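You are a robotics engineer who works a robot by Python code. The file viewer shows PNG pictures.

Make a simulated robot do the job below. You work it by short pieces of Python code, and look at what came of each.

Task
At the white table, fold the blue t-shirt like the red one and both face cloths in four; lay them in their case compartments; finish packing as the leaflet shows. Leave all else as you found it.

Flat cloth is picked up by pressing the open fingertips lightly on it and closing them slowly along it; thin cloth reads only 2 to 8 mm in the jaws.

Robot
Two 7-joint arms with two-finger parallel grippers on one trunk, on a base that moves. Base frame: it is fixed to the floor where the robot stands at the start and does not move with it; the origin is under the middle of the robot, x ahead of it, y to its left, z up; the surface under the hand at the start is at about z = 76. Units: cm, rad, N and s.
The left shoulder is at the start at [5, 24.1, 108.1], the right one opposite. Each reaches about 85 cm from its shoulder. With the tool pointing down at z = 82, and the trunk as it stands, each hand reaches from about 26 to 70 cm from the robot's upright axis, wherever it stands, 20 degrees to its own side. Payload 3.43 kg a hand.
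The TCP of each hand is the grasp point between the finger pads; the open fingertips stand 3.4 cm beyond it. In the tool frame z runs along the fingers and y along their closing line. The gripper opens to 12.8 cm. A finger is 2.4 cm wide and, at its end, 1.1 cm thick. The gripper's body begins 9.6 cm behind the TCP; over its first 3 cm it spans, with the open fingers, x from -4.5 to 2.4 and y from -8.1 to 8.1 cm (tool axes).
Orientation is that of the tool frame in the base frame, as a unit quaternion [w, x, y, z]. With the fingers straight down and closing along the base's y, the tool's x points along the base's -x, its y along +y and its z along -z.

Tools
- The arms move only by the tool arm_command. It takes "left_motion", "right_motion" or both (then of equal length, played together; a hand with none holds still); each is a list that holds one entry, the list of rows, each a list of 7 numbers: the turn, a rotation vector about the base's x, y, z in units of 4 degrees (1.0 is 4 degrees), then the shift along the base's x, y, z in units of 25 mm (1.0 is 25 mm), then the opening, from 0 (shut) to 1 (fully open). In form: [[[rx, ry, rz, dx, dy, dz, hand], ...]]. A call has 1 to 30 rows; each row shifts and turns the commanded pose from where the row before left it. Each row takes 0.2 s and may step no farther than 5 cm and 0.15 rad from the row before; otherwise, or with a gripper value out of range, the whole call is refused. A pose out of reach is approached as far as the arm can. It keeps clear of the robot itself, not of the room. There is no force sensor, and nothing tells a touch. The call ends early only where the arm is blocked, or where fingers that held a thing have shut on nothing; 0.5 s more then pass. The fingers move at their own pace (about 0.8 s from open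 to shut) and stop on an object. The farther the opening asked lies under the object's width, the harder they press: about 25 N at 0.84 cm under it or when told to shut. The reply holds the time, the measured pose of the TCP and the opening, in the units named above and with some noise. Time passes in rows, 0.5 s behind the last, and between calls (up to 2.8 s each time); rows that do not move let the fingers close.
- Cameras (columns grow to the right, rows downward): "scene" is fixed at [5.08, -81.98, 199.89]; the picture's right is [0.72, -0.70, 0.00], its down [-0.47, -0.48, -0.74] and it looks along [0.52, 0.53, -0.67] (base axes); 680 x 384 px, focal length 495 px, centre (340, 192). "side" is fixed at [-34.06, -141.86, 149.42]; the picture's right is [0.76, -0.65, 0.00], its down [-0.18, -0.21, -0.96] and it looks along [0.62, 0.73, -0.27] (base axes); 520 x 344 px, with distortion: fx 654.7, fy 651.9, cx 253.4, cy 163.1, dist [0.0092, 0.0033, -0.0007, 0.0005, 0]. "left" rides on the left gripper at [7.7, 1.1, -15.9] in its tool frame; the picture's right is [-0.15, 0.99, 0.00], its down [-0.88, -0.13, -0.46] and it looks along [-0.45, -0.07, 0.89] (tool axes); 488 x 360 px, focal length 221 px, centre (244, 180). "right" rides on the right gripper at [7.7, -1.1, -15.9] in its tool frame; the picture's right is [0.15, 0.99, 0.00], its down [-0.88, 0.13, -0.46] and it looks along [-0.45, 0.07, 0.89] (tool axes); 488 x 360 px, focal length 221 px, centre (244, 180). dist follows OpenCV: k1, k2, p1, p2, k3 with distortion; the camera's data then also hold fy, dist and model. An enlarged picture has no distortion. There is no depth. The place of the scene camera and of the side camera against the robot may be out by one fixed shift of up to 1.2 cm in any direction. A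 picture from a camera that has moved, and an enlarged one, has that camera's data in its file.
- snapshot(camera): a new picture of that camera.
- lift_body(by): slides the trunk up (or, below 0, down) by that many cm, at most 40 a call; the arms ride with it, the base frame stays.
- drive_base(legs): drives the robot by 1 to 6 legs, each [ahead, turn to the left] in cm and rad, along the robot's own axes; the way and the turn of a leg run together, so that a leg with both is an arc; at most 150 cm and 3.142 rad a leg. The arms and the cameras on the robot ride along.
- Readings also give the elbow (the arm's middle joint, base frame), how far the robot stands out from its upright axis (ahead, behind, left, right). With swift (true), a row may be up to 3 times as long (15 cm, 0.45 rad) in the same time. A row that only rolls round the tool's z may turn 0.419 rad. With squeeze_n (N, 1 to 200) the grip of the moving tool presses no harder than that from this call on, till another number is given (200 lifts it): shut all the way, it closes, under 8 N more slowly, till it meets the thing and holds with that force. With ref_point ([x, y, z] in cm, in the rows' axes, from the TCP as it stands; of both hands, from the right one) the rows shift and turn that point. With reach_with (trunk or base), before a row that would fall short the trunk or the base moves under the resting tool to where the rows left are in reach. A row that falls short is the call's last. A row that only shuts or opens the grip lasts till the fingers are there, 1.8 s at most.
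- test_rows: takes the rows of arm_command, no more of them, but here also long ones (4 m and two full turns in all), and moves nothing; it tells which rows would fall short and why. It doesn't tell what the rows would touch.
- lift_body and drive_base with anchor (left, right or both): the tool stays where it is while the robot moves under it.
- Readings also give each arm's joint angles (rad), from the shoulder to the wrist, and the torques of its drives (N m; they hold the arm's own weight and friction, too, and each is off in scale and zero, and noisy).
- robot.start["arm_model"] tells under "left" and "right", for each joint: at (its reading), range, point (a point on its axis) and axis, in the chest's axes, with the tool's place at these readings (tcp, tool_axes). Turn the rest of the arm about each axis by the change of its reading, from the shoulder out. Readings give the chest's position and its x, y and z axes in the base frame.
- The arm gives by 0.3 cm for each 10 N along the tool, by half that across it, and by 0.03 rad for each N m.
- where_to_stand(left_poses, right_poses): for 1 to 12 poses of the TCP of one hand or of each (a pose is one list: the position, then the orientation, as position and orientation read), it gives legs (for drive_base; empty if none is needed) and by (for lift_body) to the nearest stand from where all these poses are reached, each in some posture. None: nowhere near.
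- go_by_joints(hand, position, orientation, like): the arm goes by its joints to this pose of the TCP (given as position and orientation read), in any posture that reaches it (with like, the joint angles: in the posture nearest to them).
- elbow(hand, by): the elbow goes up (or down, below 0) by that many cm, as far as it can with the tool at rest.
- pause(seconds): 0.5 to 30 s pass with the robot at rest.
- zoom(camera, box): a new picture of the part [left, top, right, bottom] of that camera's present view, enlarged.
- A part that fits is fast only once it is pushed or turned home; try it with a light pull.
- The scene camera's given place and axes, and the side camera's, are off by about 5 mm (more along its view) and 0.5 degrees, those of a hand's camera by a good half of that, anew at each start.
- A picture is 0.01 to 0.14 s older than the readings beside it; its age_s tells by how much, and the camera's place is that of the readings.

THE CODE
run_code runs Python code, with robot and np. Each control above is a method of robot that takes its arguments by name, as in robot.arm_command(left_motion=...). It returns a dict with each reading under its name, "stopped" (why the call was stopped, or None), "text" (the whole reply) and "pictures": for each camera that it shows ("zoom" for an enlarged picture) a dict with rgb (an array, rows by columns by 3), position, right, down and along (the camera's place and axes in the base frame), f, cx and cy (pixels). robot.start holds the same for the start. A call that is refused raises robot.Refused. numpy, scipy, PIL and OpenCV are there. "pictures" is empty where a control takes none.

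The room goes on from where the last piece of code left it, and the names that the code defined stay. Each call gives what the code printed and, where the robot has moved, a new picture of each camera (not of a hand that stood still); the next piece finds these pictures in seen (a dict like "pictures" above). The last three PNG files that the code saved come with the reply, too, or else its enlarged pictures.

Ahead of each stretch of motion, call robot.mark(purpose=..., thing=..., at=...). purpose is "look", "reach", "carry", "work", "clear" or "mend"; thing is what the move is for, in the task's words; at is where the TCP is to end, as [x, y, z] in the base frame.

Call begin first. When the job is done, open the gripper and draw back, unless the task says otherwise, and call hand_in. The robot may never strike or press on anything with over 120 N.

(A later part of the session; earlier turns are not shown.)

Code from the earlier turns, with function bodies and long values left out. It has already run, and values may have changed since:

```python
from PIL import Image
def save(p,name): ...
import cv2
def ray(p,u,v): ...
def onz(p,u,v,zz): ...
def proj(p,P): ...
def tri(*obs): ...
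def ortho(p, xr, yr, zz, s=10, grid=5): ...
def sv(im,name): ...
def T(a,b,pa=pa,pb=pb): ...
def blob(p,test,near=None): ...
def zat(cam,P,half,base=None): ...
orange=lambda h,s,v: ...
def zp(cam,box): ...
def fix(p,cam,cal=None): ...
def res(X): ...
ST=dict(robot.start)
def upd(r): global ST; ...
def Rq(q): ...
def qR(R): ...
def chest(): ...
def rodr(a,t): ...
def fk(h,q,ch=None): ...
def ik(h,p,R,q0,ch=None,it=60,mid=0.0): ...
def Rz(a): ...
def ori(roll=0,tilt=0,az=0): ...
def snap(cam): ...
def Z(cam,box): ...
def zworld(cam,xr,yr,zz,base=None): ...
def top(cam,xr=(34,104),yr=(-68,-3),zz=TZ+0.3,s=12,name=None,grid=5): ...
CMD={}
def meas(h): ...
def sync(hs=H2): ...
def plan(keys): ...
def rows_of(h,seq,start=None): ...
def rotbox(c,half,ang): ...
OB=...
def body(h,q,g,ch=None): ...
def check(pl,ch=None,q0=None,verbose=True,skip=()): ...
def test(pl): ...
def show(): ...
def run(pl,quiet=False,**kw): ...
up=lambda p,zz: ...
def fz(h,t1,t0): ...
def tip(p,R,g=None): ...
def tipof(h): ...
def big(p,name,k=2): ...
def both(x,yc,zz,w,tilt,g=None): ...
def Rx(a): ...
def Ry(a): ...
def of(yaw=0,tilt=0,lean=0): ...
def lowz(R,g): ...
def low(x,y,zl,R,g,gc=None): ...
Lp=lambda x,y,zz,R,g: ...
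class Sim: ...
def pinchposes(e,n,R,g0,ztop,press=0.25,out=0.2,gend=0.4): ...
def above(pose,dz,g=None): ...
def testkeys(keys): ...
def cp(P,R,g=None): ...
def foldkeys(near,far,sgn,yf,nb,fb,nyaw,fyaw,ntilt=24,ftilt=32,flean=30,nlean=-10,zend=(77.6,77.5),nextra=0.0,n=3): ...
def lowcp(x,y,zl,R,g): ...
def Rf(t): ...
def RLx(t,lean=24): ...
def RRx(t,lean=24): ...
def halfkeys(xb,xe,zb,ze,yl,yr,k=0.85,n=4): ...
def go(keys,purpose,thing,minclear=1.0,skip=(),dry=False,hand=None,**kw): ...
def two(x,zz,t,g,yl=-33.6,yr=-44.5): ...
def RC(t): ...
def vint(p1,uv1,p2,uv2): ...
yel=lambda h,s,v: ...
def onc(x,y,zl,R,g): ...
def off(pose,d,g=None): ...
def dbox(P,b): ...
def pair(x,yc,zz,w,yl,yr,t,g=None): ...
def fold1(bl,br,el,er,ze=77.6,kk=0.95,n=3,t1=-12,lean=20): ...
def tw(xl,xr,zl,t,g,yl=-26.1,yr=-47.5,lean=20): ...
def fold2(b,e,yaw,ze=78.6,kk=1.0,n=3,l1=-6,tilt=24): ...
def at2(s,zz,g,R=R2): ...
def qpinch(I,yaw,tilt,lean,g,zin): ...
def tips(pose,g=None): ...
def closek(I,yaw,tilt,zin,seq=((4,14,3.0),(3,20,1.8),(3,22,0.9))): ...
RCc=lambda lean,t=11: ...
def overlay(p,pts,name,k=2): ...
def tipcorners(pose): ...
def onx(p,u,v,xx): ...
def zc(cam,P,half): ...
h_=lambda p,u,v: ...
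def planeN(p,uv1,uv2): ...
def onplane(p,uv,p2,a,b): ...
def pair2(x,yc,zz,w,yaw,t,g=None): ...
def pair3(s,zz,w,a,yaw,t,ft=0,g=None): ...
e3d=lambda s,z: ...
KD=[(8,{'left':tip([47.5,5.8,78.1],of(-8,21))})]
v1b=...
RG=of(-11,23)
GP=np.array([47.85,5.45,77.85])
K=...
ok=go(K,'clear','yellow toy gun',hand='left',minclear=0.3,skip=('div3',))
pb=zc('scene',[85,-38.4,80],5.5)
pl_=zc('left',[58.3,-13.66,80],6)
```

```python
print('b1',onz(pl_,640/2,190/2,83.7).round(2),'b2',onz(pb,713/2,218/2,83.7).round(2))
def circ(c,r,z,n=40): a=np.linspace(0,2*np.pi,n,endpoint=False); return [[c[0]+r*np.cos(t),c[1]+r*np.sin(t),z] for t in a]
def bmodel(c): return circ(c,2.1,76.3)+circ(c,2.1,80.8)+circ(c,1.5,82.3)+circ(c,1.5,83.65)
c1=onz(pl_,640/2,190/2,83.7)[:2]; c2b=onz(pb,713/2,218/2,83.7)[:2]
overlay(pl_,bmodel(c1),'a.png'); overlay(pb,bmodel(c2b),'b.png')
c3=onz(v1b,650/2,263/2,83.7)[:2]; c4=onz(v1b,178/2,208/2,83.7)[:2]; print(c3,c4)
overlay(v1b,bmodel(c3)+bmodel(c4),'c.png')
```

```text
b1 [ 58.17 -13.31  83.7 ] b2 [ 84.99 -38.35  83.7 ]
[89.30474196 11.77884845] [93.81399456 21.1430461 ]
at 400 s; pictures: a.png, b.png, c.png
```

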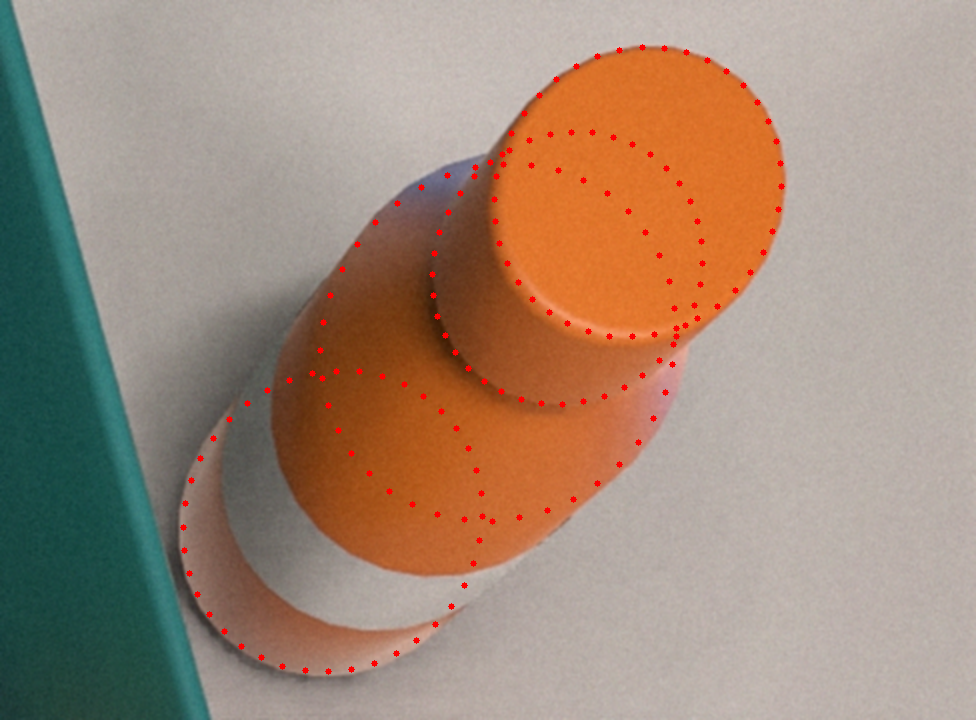

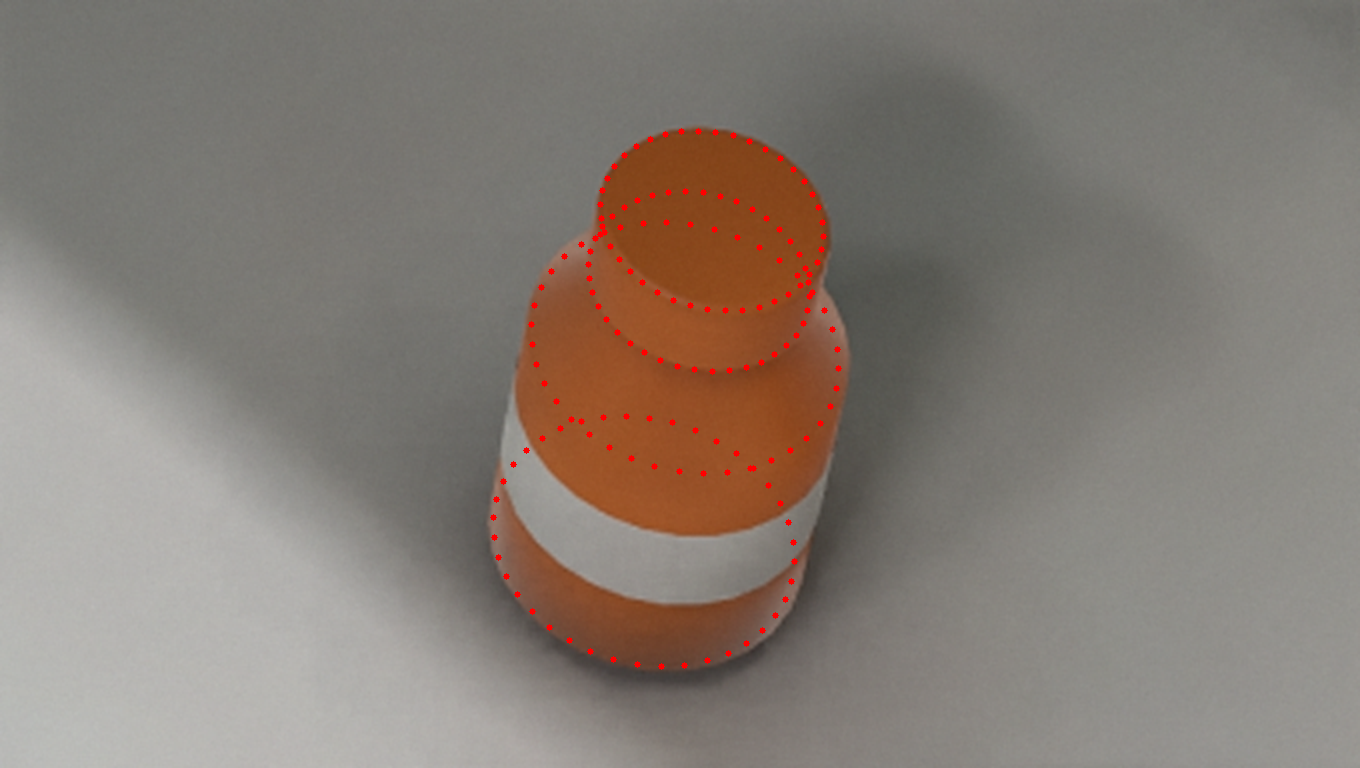

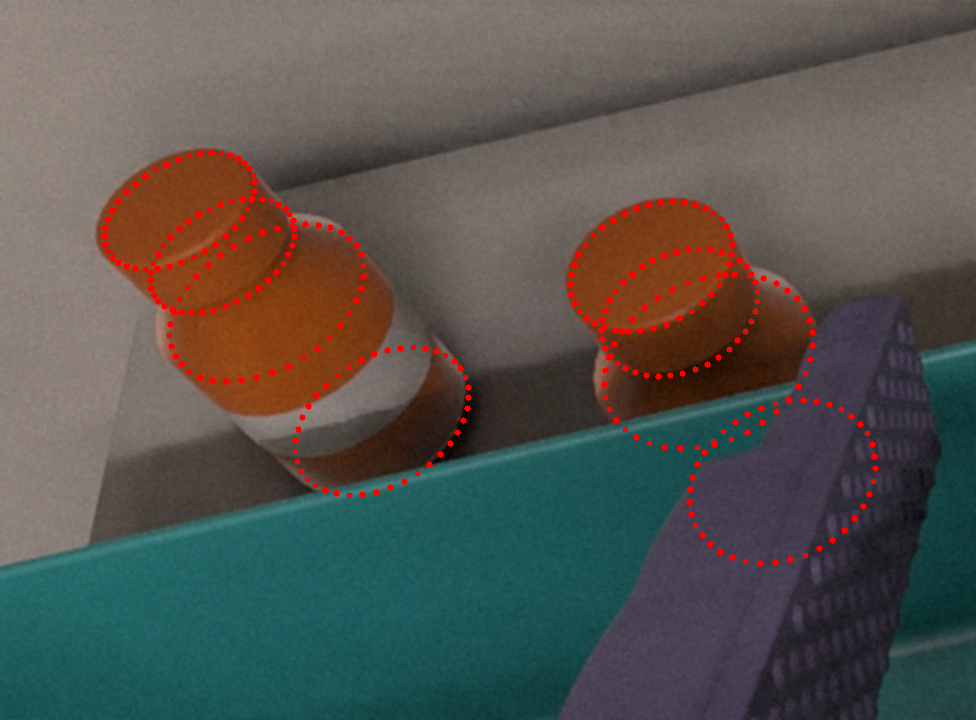

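```python
RCASE=OB['div'][2]
def cbox(x0,x1,y0,y1,z1,z0=75.9):
    "x given at y=0, y given at x=63"
    c=np.array([(x0+x1)/2,(y0+y1)/2]); o=np.array([63.,0]); w=o+RCASE[:2,:2]@(c-o)
    return (np.array([*w,(z0+z1)/2]),np.array([(x1-x0)/2,(y1-y0)/2,(z1-z0)/2]),RCASE)
FB={'wR':cbox(42.1,84.3,-7.15,-6.85,84.7),'wF':cbox(84.0,84.3,-7.15,26.5,84.7),'wN':cbox(42.1,42.4,-7.15,26.5,84.7),'wL':cbox(42.1,84.3,26.2,26.5,84.7),
    'main':cbox(59.85,60.15,-7,26.3,79.7),'long':cbox(60,84,4.05,4.35,79.7),'d1':cbox(65.95,66.2,-7,4.1,77.8),'d2':cbox(72,72.25,-7,4.1,77.8),'d3':cbox(78.05,78.3,-7,4.1,77.8),'floor':cbox(42.1,84.3,-7.15,26.5,76.35),
    'shirt':cbox(62.5,82,7.5,23.5,80.8),'gun':cbox(50.5,58.2,-6.2,8,81.0)}
BOT={'b1':np.array([58.2,-13.35]),'b2':np.array([85.0,-38.36]),'b3':np.array([89.28,11.78]),'b4':np.array([93.72,21.1])}
for k,v in BOT.items(): OB[k]=(np.array([*v,79.8]),np.array([2.17,2.17,3.9]),None)
def fpts(g):
    P=[]
    for s in(-1,1):
        for d in np.r_[0,0.5,1,1.5,2,2.65,np.arange(2.75,12.9,0.4)]:
            th=1.1 if d<2.7 else 1.65+0.06*(d-2.7)
            for xx in(-1.2,-0.4,0.4,1.2):
                for e in(0,th): P.append([xx,s*(g/2+e),3.4-d])
    hw=max(6.2,g/2+2.3)
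    for xx in np.linspace(-4.5,2.4,8):
        for yy in np.linspace(-hw,hw,13):
            for zz in(-9.6,-11,-12.6): P.append([xx,yy,zz])
    return np.array(P)
def bpts(c):
    P=[]
    for z,r in((75.9,1.85),(76.3,2.17),(77.5,2.17),(78.7,2.17),(79.8,2.17),(80.8,2.17),(82.3,1.5),(83.7,1.5)): P+=circ(c,r,z,24)
    return np.array(P)
def fine(keys,held=None,g=None,skip=(),lim=1.5):
    "held: points in the tool frame"
    pl=plan(keys)['left']; w={}
    obs={**FB,**{k:OB[k] for k in OB if k in('shelf','lid','wall','table','b1','b2','b3','b4')}}
    for i,(p,R,gg) in enumerate(pl):
        for nm,P in(('hand',fpts(g or gg)),('held',held)):
            if P is None: continue
            W=p+P@R.T
            for k,b in obs.items():
                if k in skip: continue
                d=dbox(W,b).min()
                if d<w.get((nm,k),(lim,))[0]: w[(nm,k)]=(round(float(d),2),i)
    print('  fine:',w)
def gpose(G,R,g,d=0.2): return tip(np.array(G,float)+d*R[:,2],R,g)
def intool(pose,P): return (P-pose[0])@pose[1]
def RP(lean,ft=0): return Rz(-1.35)@Rf(ft)@of(-90,-lean)
def slotG(x,z,yb=3.0): w=np.array([63.,0])+RCASE[:2,:2]@np.array([x-63,yb-3.3]); return [*w,z]
GZ=79.2
R1=of(-91,36); G1=gpose([*BOT['b1'],GZ],R1,5.8); H1=intool(G1,bpts(BOT['b1']))
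KA=[(7,{'left':gpose([55,-6,88.5],of(-55,28),6.2)}),(5,{'left':gpose([58.2,-10.8,85.2],of(-88,34),6.2)})]
KB=[(5,{'left':G1})]
KC=[(4,{'left':gpose([58.2,-13.3,86],of(-91,28),4.35)}),(4,{'left':gpose([58.5,-11,90],of(-91,6))}),(5,{'left':gpose([60,-4,88.5],RP(26))}),(4,{'left':gpose(slotG(63.6,83),RP(39))})]
KD=[(5,{'left':gpose(slotG(63.6,78.9),RP(37))})]
with Sim() as s:
    for K,hd_,sk in((KA,None,()),(KB,None,()),(KC,H1,('b1',)),(KD,H1,('b1',))):
        fine(K,hd_,g=4.35 if hd_ is not None else None,skip=sk); s.go(K,skip=sk)
```

```text
Traceback (most recent call last):
  File "code162", line 49, in <module>
    KC=[(4,{'left':gpose([58.2,-13.3,86],of(-91,28),4.35)}),(4,{'left':gpose([58.5,-11,90],of(-91,6))}),(5,{'left':gpose([60,-4,88.5],RP(26))}),(4,{'left':gpose(slotG(63.6,83),RP(39))})]
                                                                       ~~~~~^^^^^^^^^^^^^^^^^^^^^^^^^
TypeError: gpose() missing 1 required positional argument: 'g'
at 400 s; pictures: none, as the robot has not moved
```

```python
def gpose(G,R,g=None,d=0.2): return tip(np.array(G,float)+d*R[:,2],R,g)
KC=[(4,{'left':gpose([58.2,-13.3,86],of(-91,28),4.35)}),(4,{'left':gpose([58.5,-11,90],of(-91,6))}),(5,{'left':gpose([60,-4,88.5],RP(26))}),(4,{'left':gpose(slotG(63.6,83),RP(39))})]
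KD=[(5,{'left':gpose(slotG(63.6,78.9),RP(37))})]
with Sim() as s:
    for K,hd_,sk in((KA,None,()),(KB,None,()),(KC,H1,('b1',)),(KD,H1,('b1',))):
        fine(K,hd_,g=4.35 if hd_ is not None else None,skip=sk); s.go(K,skip=sk)
```

```text
fine: {}
left max step 1.9 cm 0.117 rad q [ 1.85  1.38 -1.64  1.9  -0.96  1.41 -0.99] elbow [ 31.  18. 102.]
near: {('left', 'caseR'): (1.4, 10, 'finger'), ('left', 'b1'): (2.4, 11, 'finger')}
  fine: {('hand', 'b1'): (0.73, 4), ('hand', 'wR'): (0.65, 4)}
left max step 1.3 cm 0.013 rad q [ 1.72  1.35 -1.72  1.93 -0.99  1.24 -1.1 ] elbow [ 32.  17. 101.]
near: {('left', 'caseR'): (0.3, 4, 'finger'), ('left', 'b1'): (0.7, 4, 'finger'), ('left', 'div'): (3.7, 4, 'finger')}
  fine: {('held', 'wR'): (0.96, 15)}
left max step 2.3 cm 0.112 rad q [ 2.02  0.73 -2.03  1.84 -1.66  1.92 -0.61] elbow [ 46.   7. 110.]
near: {('left', 'caseR'): (1.7, 0, 'finger'), ('left', 'lid'): (2.5, 14, 'wrist'), ('left', 'div'): (2.1, 16, 'finger')}
  fine: {('hand', 'main'): (0.17, 2), ('held', 'main'): (1.28, 2), ('held', 'long'): (0.65, 4), ('hand', 'wR'): (0.54, 4), ('held', 'd1'): (0.24, 4), ('held', 'floor'): (-0.18, 4), ('hand', 'd1'): (0.28, 4), ('held', 'table'): (0.08, 4)}
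left max step 0.8 cm 0.007 rad q [ 1.95  0.75 -2.06  1.85 -1.7   1.84 -0.58] elbow [ 46.   7. 108.]
near: {('left', 'caseR'): (0.6, 4, 'finger'), ('left', 'div'): (0.2, 4, 'finger'), ('left', 'div2'): (3.5, 4, 'finger')}
at 400 s; pictures: none, as the robot has not moved
```

```python
if go(KA,'reach','orange bottle 1',hand='left'):
    pl_=zc('left',[58.2,-13.35,80],6); print(pl_['position']); overlay(pl_,bmodel(BOT['b1']),'a.png')
```

```text
left max step 1.9 cm 0.117 rad q [ 1.85  1.38 -1.64  1.9  -0.96  1.41 -0.99] elbow [ 31.  18. 102.]
near: {('left', 'caseR'): (1.4, 10, 'finger'), ('left', 'b1'): (2.4, 11, 'finger')}
left [58.07 -8.98 87.79] dev [-0.07  0.03 -0.06] rot dev 0.005 gap 6.14 elb [31.3, 17.7, 102.2] 
   q [1.862, 1.382, -1.663, 1.902, -0.956, 1.41, -0.995] tq [7.52, -3.84, 6.08, -0.79, 0.37, -0.38, -0.12]
right [ 58.1  -61.96  87.99] dev [-0.01  0.01 -0.04] rot dev 0.002 gap 4.13 elb [35.1, -88.2, 107.3] 
   q [2.119, 1.15, -1.787, 2.29, -1.532, 1.478, 1.114] tq [8.18, -2.11, 3.86, -1.69, -0.29, -0.07, -0.14]
t 403.3 chest [18.18, -36.38, 100.12]
[ 57.07007798  -6.784402   104.87853146]
at 403 s; pictures: scene, left, side, a.png
```

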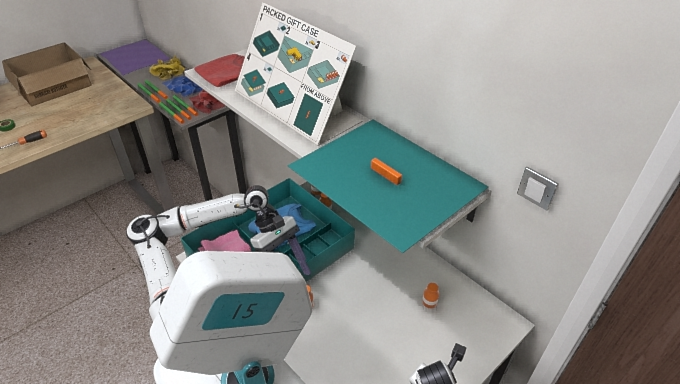

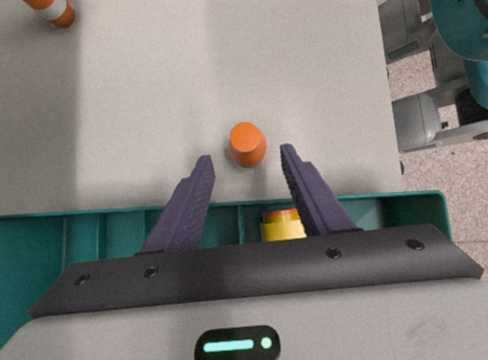

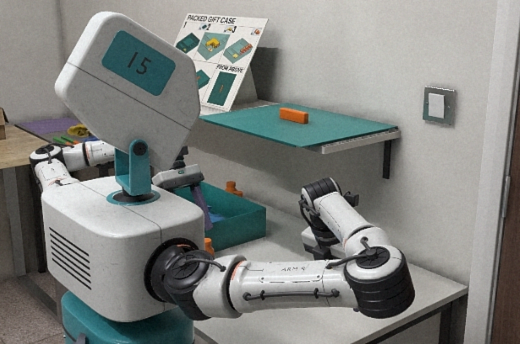

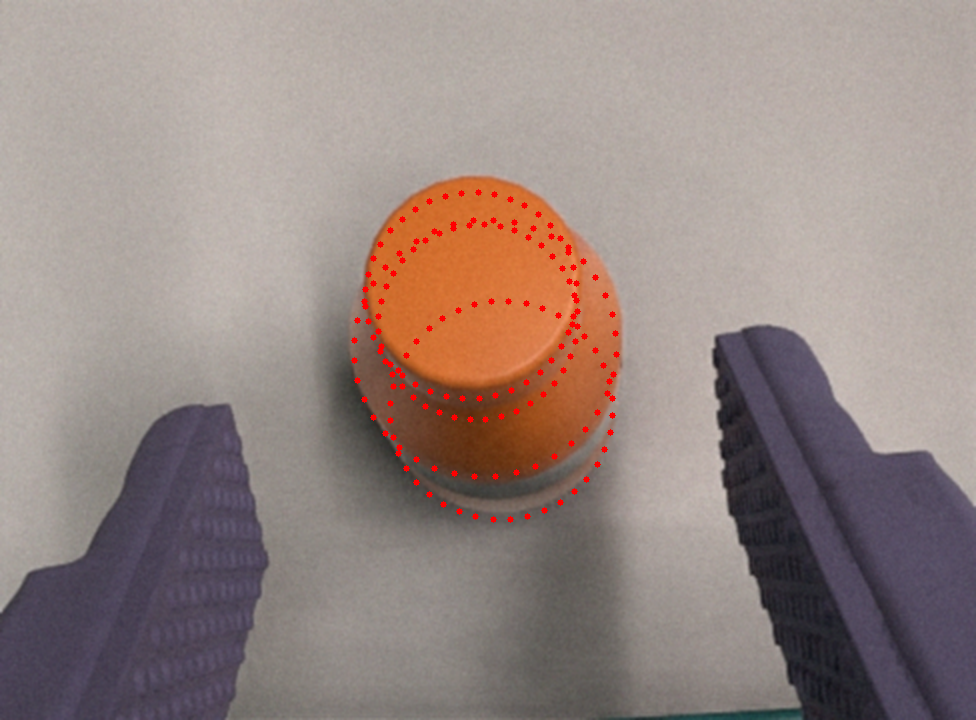

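```python
import inspect
BOT['b1']=np.array([58.2,-13.55]); OB['b1']=(np.array([*BOT['b1'],79.8]),OB['b1'][1],None)
pL=snap('left'); overlay(pL,bmodel(BOT['b1'])+tipcorners(CMD['left']),'a.png')
pS=zworld('scene',(40,100),(-45,30),78); big(pS,'b.png',1)
print(pS['rgb'].shape)
show()
```

```text
(384, 680, 3)
left [58.07 -8.98 87.79] dev [-0.07  0.03 -0.06] rot dev 0.005 gap 6.14 elb [31.3, 17.7, 102.2] 
   q [1.862, 1.382, -1.663, 1.902, -0.956, 1.41, -0.995] tq [7.52, -3.84, 6.08, -0.79, 0.37, -0.38, -0.12]
right [ 58.1  -61.96  87.99] dev [-0.01  0.01 -0.04] rot dev 0.002 gap 4.13 elb [35.1, -88.2, 107.3] 
   q [2.119, 1.15, -1.787, 2.29, -1.532, 1.478, 1.114] tq [8.18, -2.11, 3.86, -1.69, -0.29, -0.07, -0.14]
t 403.3 chest [18.18, -36.38, 100.12]
at 403 s; pictures: a.png, b.png
```

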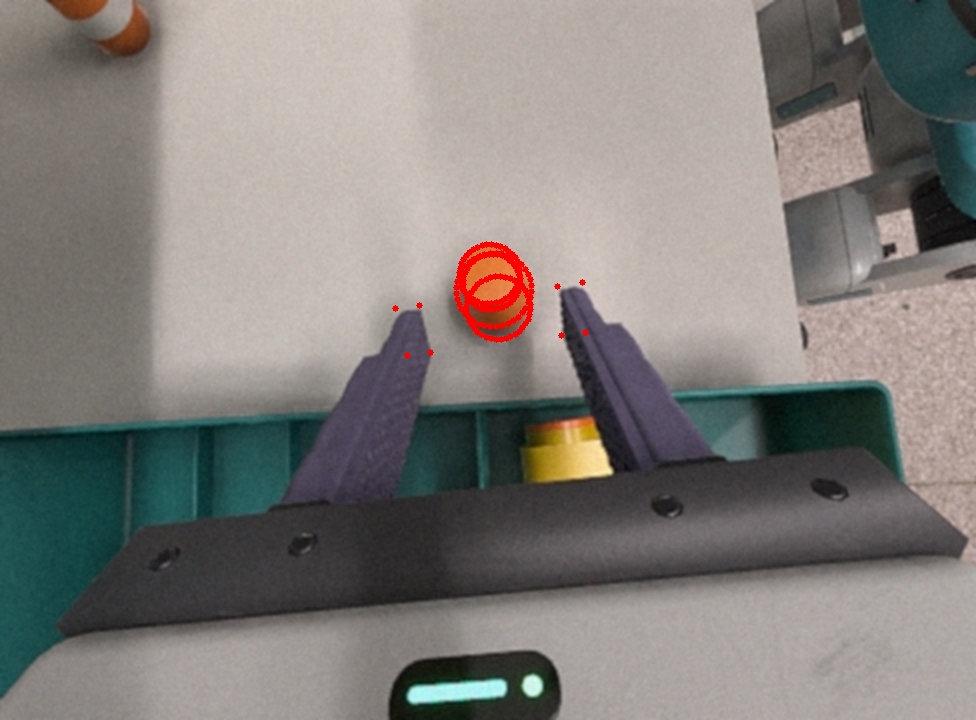

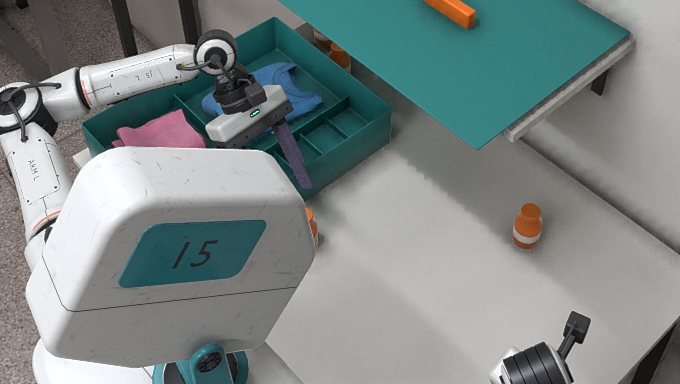

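```python
G1=gpose([*BOT['b1'],GZ],of(-91,36),5.8)
KB=[(5,{'left':G1})]
print(G1[0]); fine(KB,skip=('b1',)); go(KB,'reach','orange bottle 1',skip=('b1',),dry=True,minclear=0.3)
```

```text
[ 58.23282645 -11.66937366  81.78885438]
  fine: {('hand', 'wR'): (0.82, 4)}
left max step 1.3 cm 0.013 rad q [ 1.74  1.35 -1.74  1.93 -0.99  1.23 -1.09] elbow [ 33.  17. 101.]
near: {('left', 'caseR'): (0.4, 4, 'finger'), ('left', 'div'): (3.8, 4, 'finger')}
NOT RUN []
at 403 s; pictures: scene, side
```

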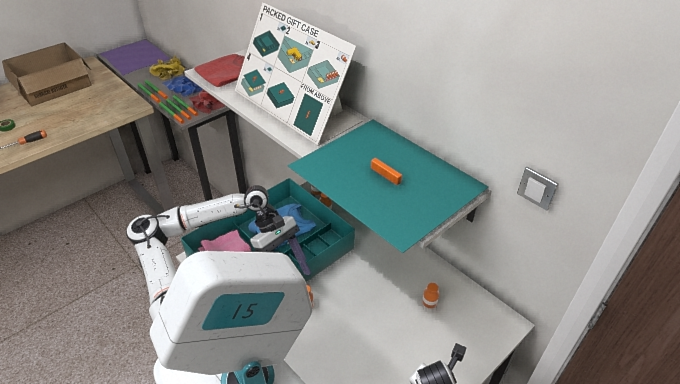

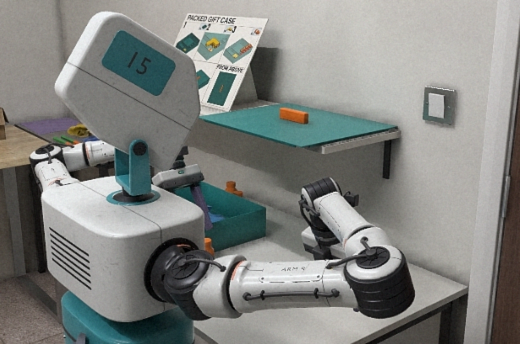

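```python
p=Z('scene',[225,0,375,150]); big(p,'a.png',2); print(p['rgb'].shape)
p=Z('scene',[295,45,355,100]); big(p,'b.png',2)
p=Z('scene',[232,55,332,140]); big(p,'c.png',2)
```

```text
(384, 680, 3)
at 403 s; pictures: a.png, b.png, c.png
```

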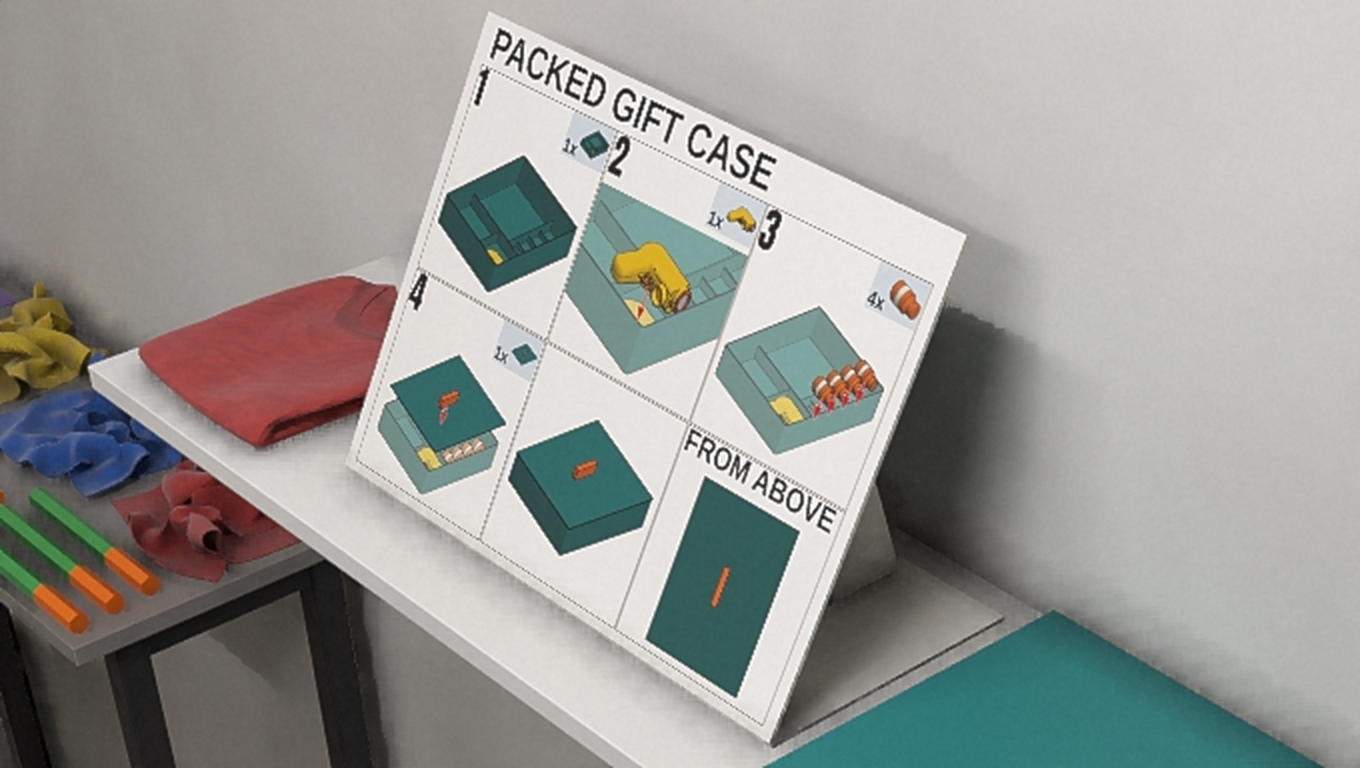

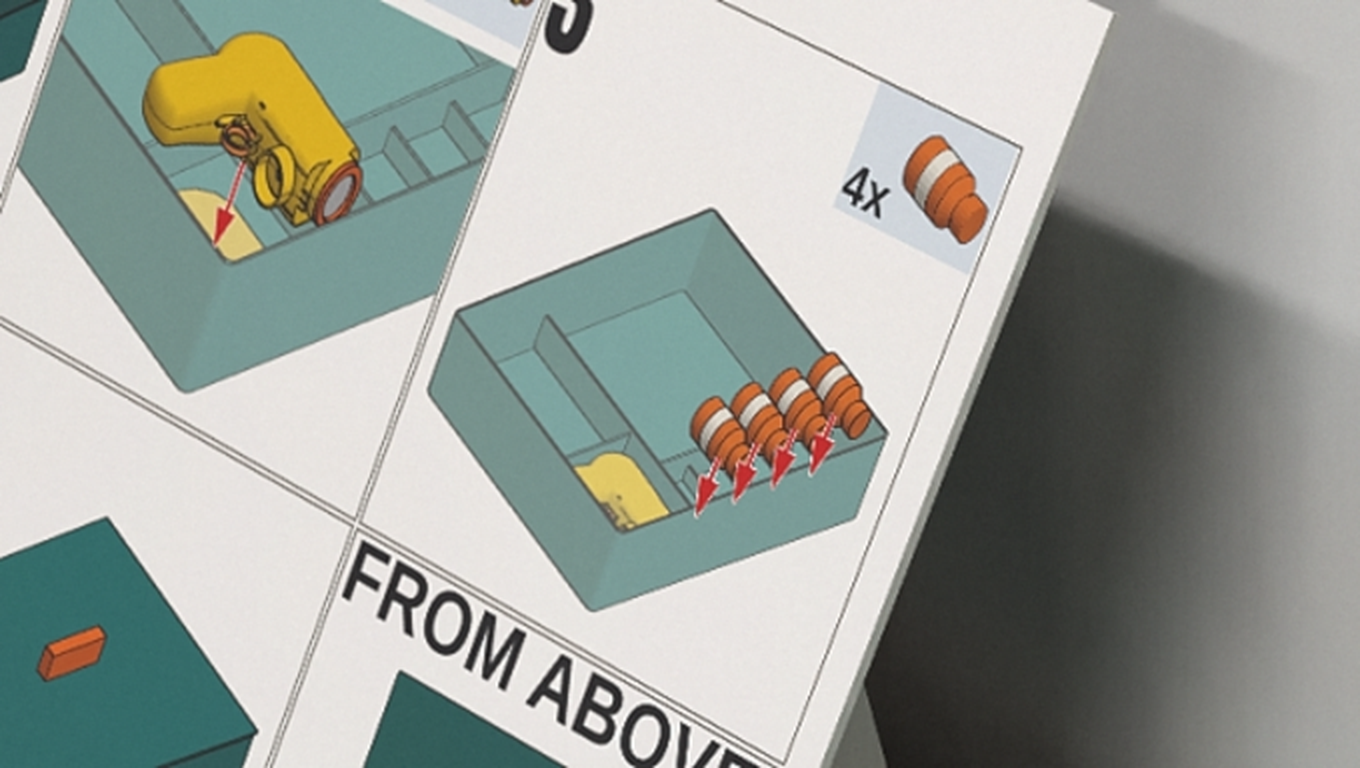

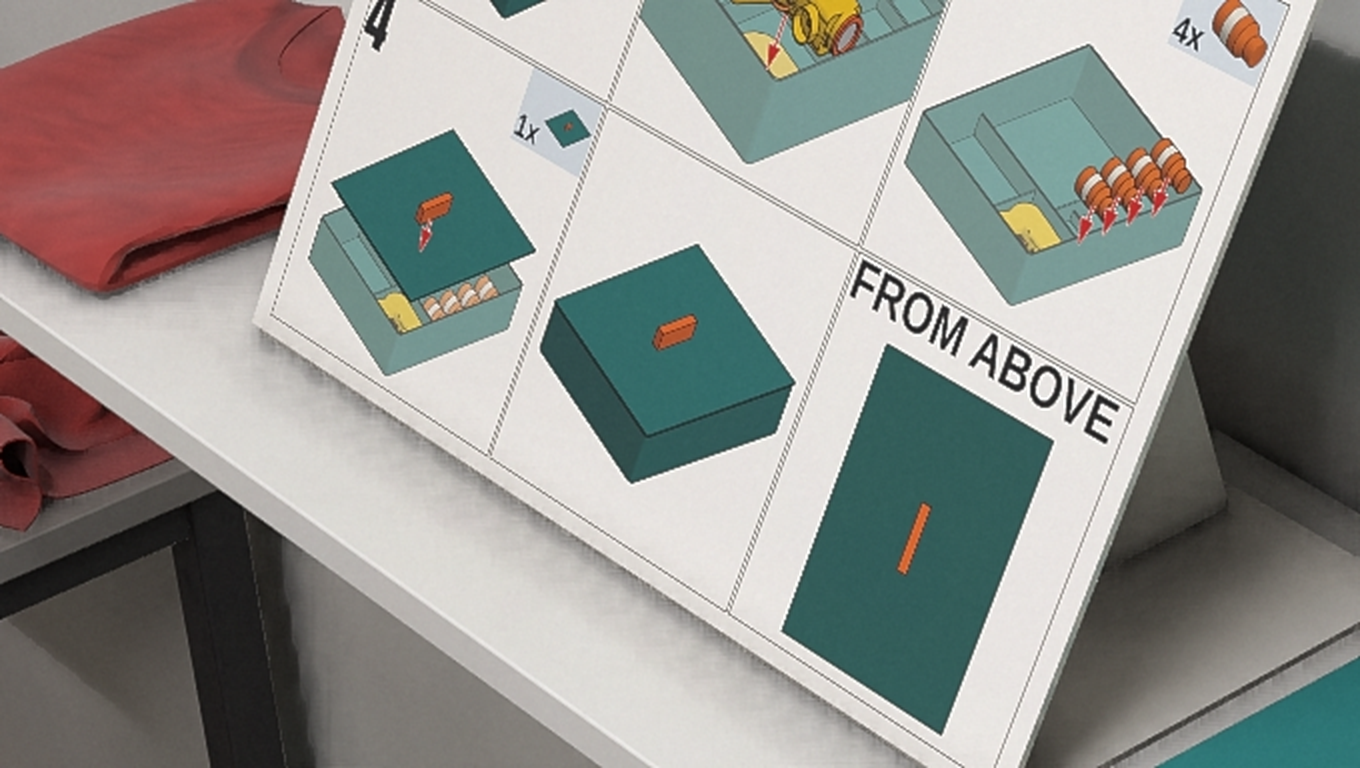

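```python
go(KB,'reach','orange bottle 1',skip=('b1',),minclear=0.3,squeeze_n=12)
pL=snap('left'); overlay(pL,bmodel(BOT['b1'])[::3]+tipcorners(CMD['left']),'a.png')
p=zc('side',[58.2,-12,81],7); big(p,'b.png',2)
```

```text
left max step 1.3 cm 0.013 rad q [ 1.74  1.35 -1.74  1.93 -0.99  1.23 -1.09] elbow [ 33.  17. 101.]
near: {('left', 'caseR'): (0.4, 4, 'finger'), ('left', 'div'): (3.8, 4, 'finger')}
left [ 58.12 -11.67  81.66] dev [-0.11 -0.   -0.13] rot dev 0.007 gap 5.86 elb [32.3, 17.4, 101.1] 
   q [1.717, 1.356, -1.716, 1.944, -0.998, 1.229, -1.086] tq [7.94, -1.5, 6.05, 0.18, 0.37, -0.52, -0.05]
right [ 58.11 -61.97  87.98] dev [ 0.    0.   -0.05] rot dev 0.000 gap 4.13 elb [35.1, -88.2, 107.3] 
   q [2.119, 1.15, -1.787, 2.29, -1.532, 1.478, 1.112] tq [8.36, -3.21, 3.94, -1.55, -0.38, -0.06, -0.12]
t 404.8 chest [18.2, -36.38, 100.12]
at 405 s; pictures: scene, left, side, a.png, b.png
```

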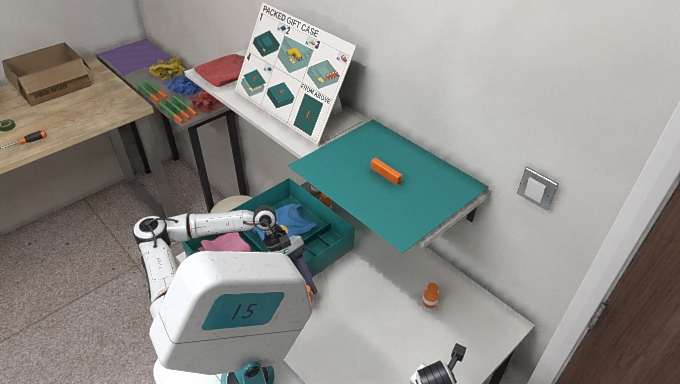

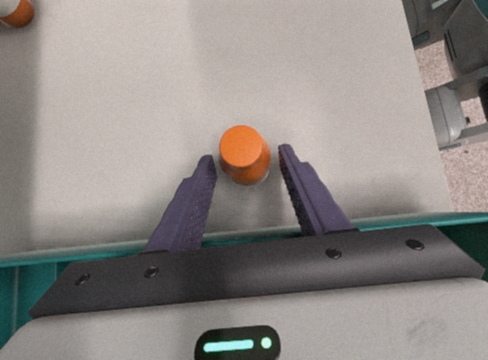

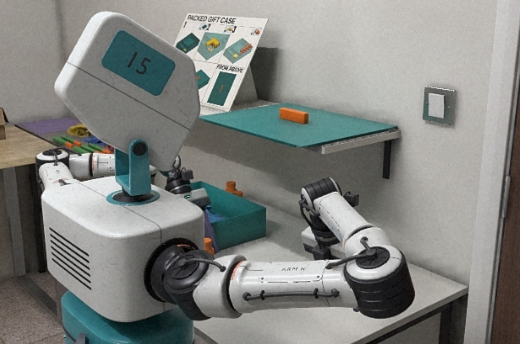

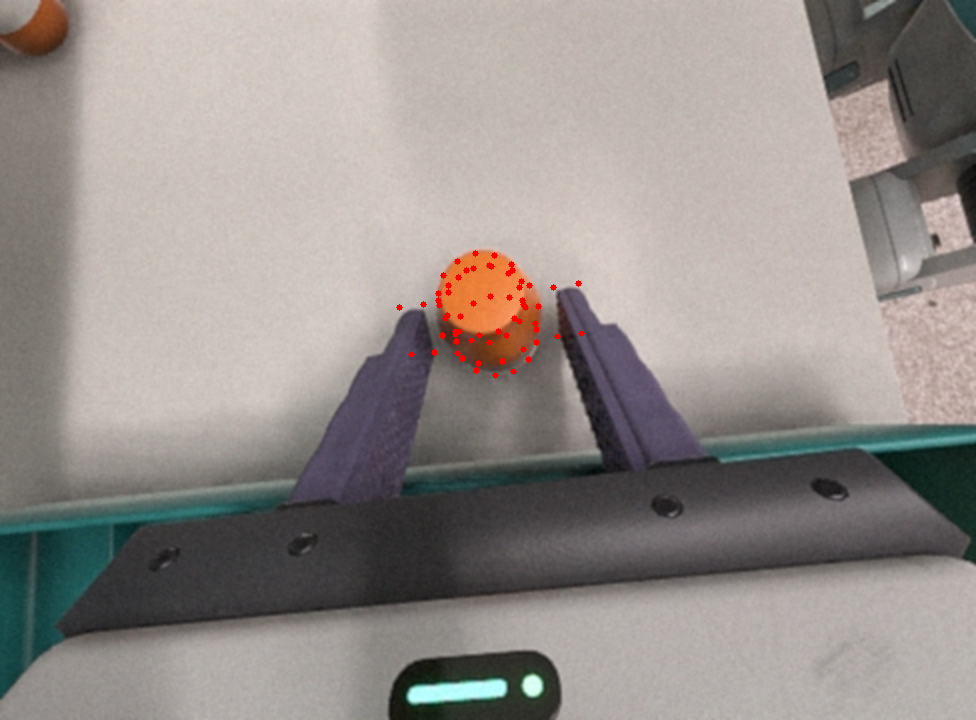

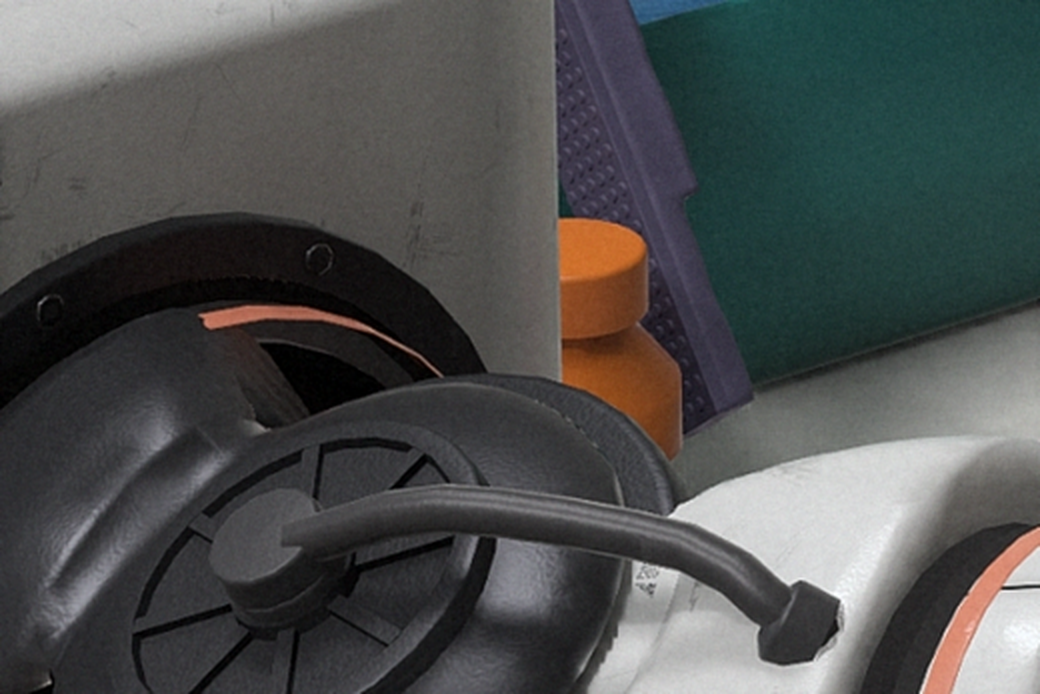

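```python
def grip(h,g,n=1,**kw):
    p,R,_=CMD[h]
    r=upd(robot.arm_command(**{h+'_motion':[[[0,0,0,0,0,0,g/12.8]]*n]},**kw)); CMD[h]=(p,R,g); print(r['stopped'],'gap',ST[h+'_finger_gap']); return r
robot.mark(purpose='reach',thing='orange bottle 1',at=[round(float(v),1) for v in G1[0]])
grip('left',0,squeeze_n=12); show()
pL=snap('left'); overlay(pL,bmodel(BOT['b1'])[::3],'a.png')
```

```text
None gap 4.27
left [ 58.16 -11.61  81.71] dev [-0.07  0.06 -0.08] rot dev 0.003 gap 4.27 elb [32.4, 17.4, 101.1] 
   q [1.716, 1.353, -1.714, 1.937, -0.993, 1.234, -1.094] tq [8.07, -2.19, 6.1, -0.15, 0.5, -0.38, -0.13]
right [ 58.11 -61.97  87.98] dev [ 0.    0.   -0.05] rot dev 0.000 gap 4.13 elb [35.1, -88.2, 107.3] 
   q [2.119, 1.15, -1.787, 2.29, -1.532, 1.478, 1.112] tq [8.47, -2.74, 3.71, -1.68, -0.38, -0.09, -0.11]
t 406.5 chest [18.2, -36.38, 100.12]
at 407 s; pictures: scene, left, side, a.png
```

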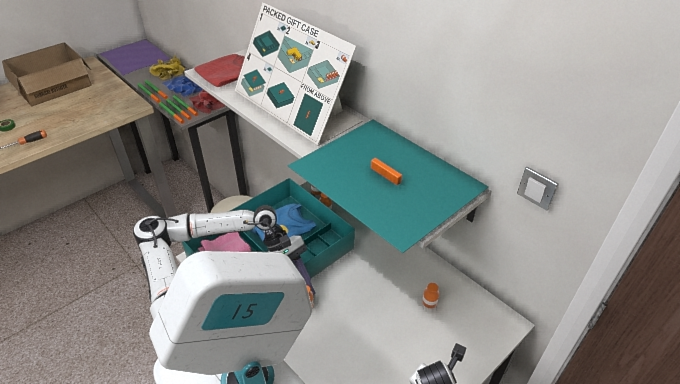

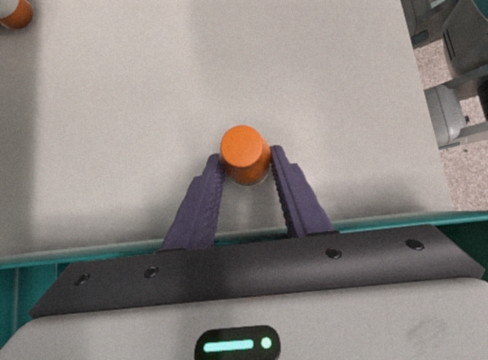

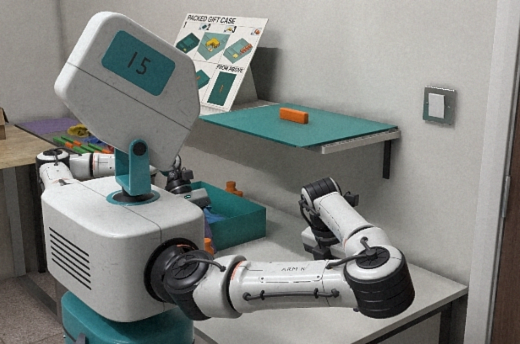

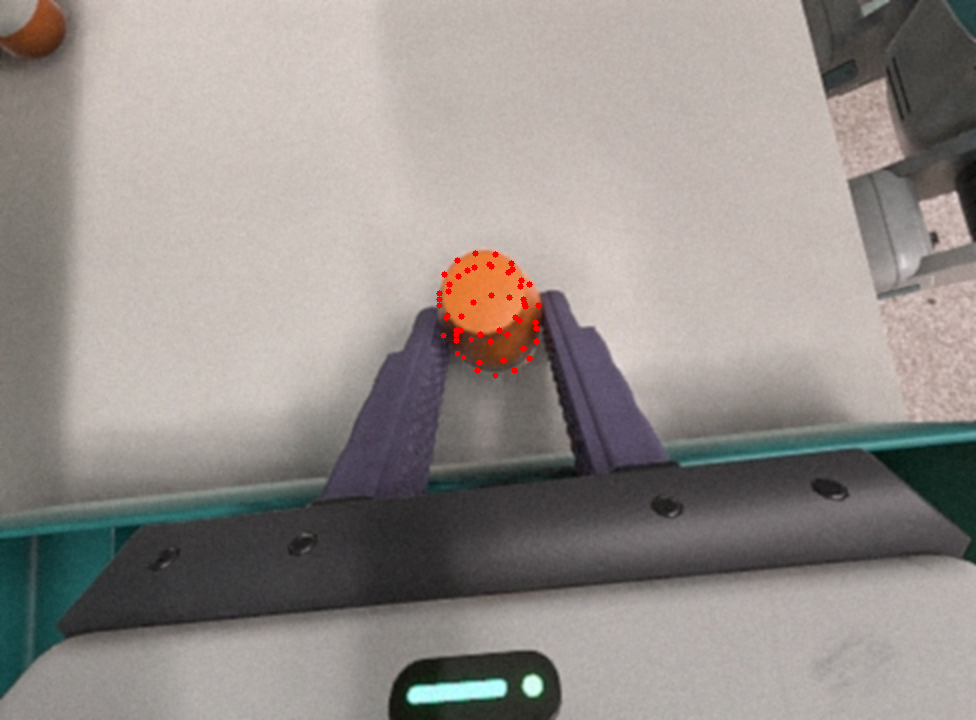

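```python
H1=intool(meas('left'),bpts(BOT['b1']+[0,-0.1]))
KC=[(n,{'left':(d['left'][0]+(np.array([0,-0.2,0]) if i==0 else 0),d['left'][1],None)}) for i,(n,d) in enumerate(KC)]
fine(KC,H1,4.3,skip=('b1','table'))
ok=go(KC,'carry','orange bottle 1',skip=('b1',),minclear=0.3)
pL=snap('left'); pm=meas('left'); overlay(pL,(pm[0]+H1@pm[1].T)[::3],'a.png')
p=zc('scene',[66,-2,81],10); big(p,'b.png',2)
```

```text
fine: {('held', 'wR'): (0.83, 15)}
left max step 2.3 cm 0.112 rad q [ 2.02  0.73 -2.03  1.84 -1.66  1.92 -0.61] elbow [ 46.   7. 110.]
near: {('left', 'caseR'): (1.9, 0, 'finger'), ('left', 'lid'): (2.5, 14, 'wrist'), ('left', 'div'): (3.4, 16, 'finger')}
left [63.54 -2.28 85.44] dev [-0.01  0.05 -0.05] rot dev 0.002 gap 4.26 elb [45.7, 5.7, 112.2] 
   q [2.119, 0.684, -2.166, 1.836, -1.593, 1.829, -0.604] tq [12.56, -2.42, 5.41, -1.76, -0.59, 0.47, -0.11]
right [ 58.09 -61.96  88.  ] dev [-0.02  0.01 -0.03] rot dev 0.002 gap 4.13 elb [35.1, -88.2, 107.3] 
   q [2.121, 1.15, -1.787, 2.29, -1.531, 1.478, 1.112] tq [8.46, -2.55, 3.76, -2.05, -0.35, -0.12, -0.18]
t 410.4 chest [18.18, -36.37, 100.12]
at 410 s; pictures: scene, left, side, a.png, b.png
```

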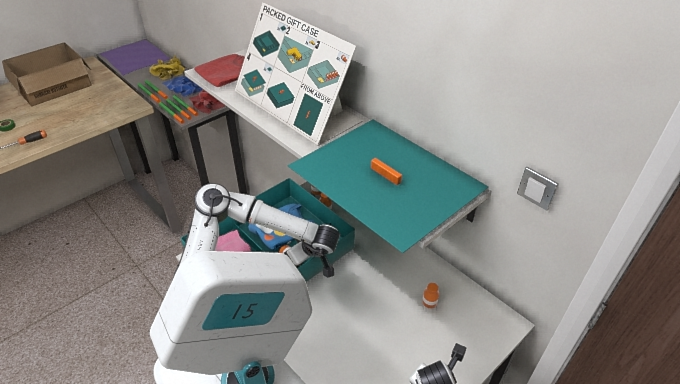

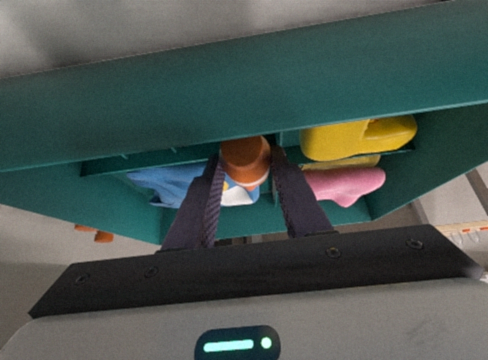

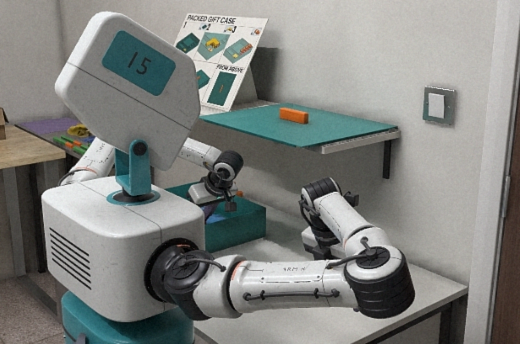

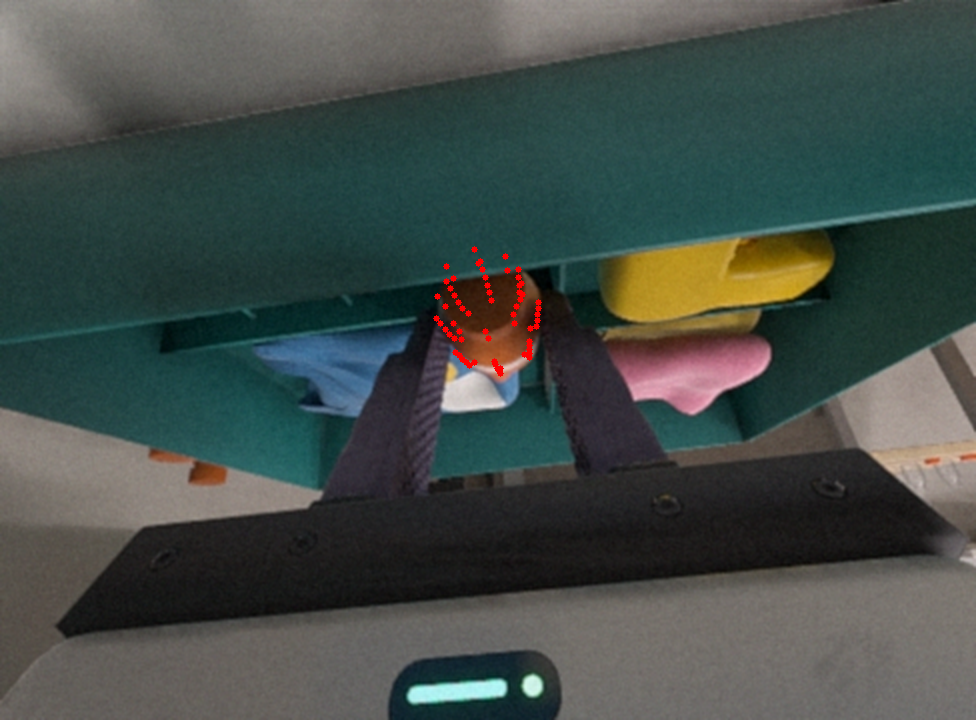

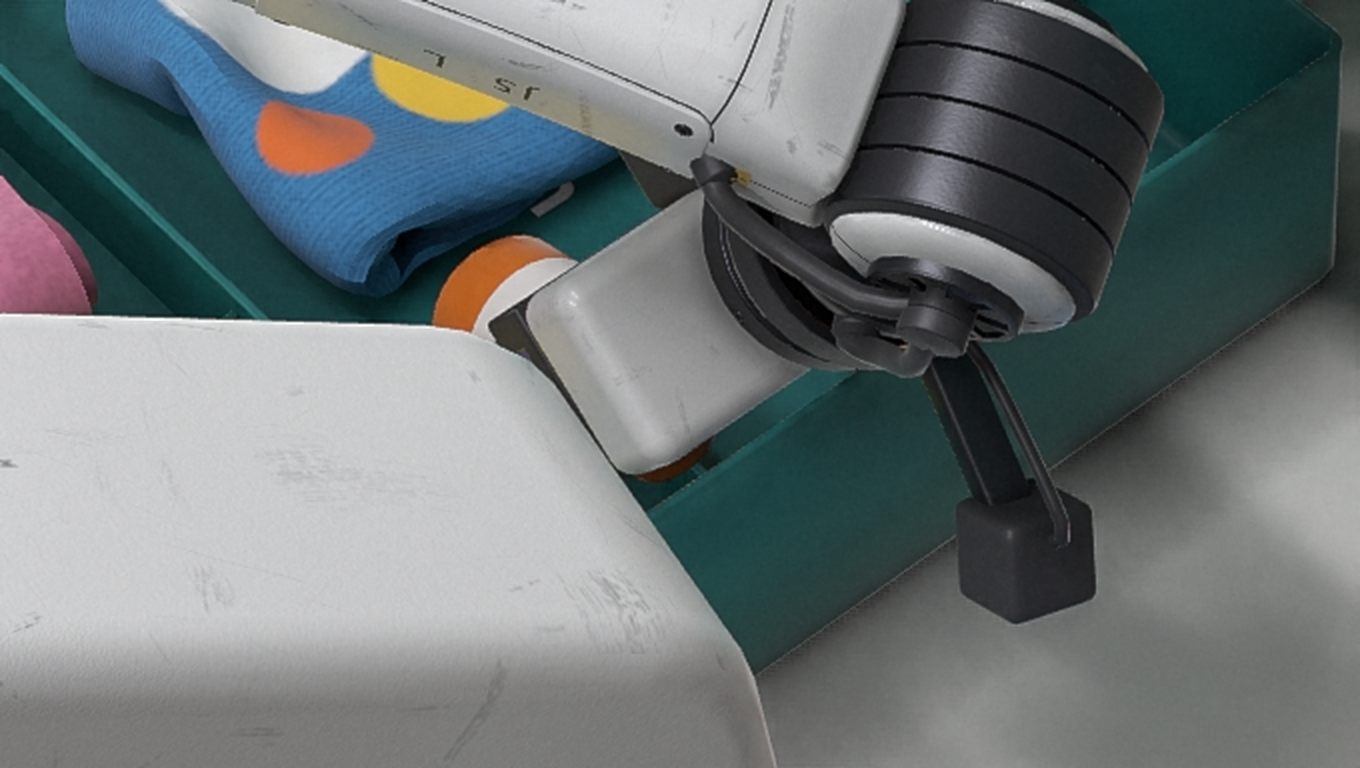

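```python
def edges(b,n=25):
    c,h,R=b; P=[]
    ax=int(np.argmax(h[:2]))
    for t in np.linspace(-1,1,n):
        v=np.zeros(3); v[ax]=t*h[ax]; v[2]=h[2]; P.append(c+R@v)
    return P
def ovz(p,pts,name,k=2,r=2,gain=1.0):
    im=np.array(Image.fromarray(np.clip(255*(p['rgb']/255.)**(1/gain),0,255).astype(np.uint8)).resize((p['rgb'].shape[1]*k,p['rgb'].shape[0]*k),Image.LANCZOS))
    for uv in proj(p,np.array(pts,float))*k:
        if abs(uv).max()<1e4: cv2.circle(im,(int(uv[0]),int(uv[1])),r,(255,0,0),-1)
    sv(im,name)
p=Z('left',[150,90,350,238])
pts=sum([edges(FB[k],40) for k in('main','long','d1','d2','d3','wR')],[])
ovz(p,pts+tipcorners((*meas('left'),4.26)),'a.png',gain=1.8)
```

```text
at 410 s; pictures: a.png
```

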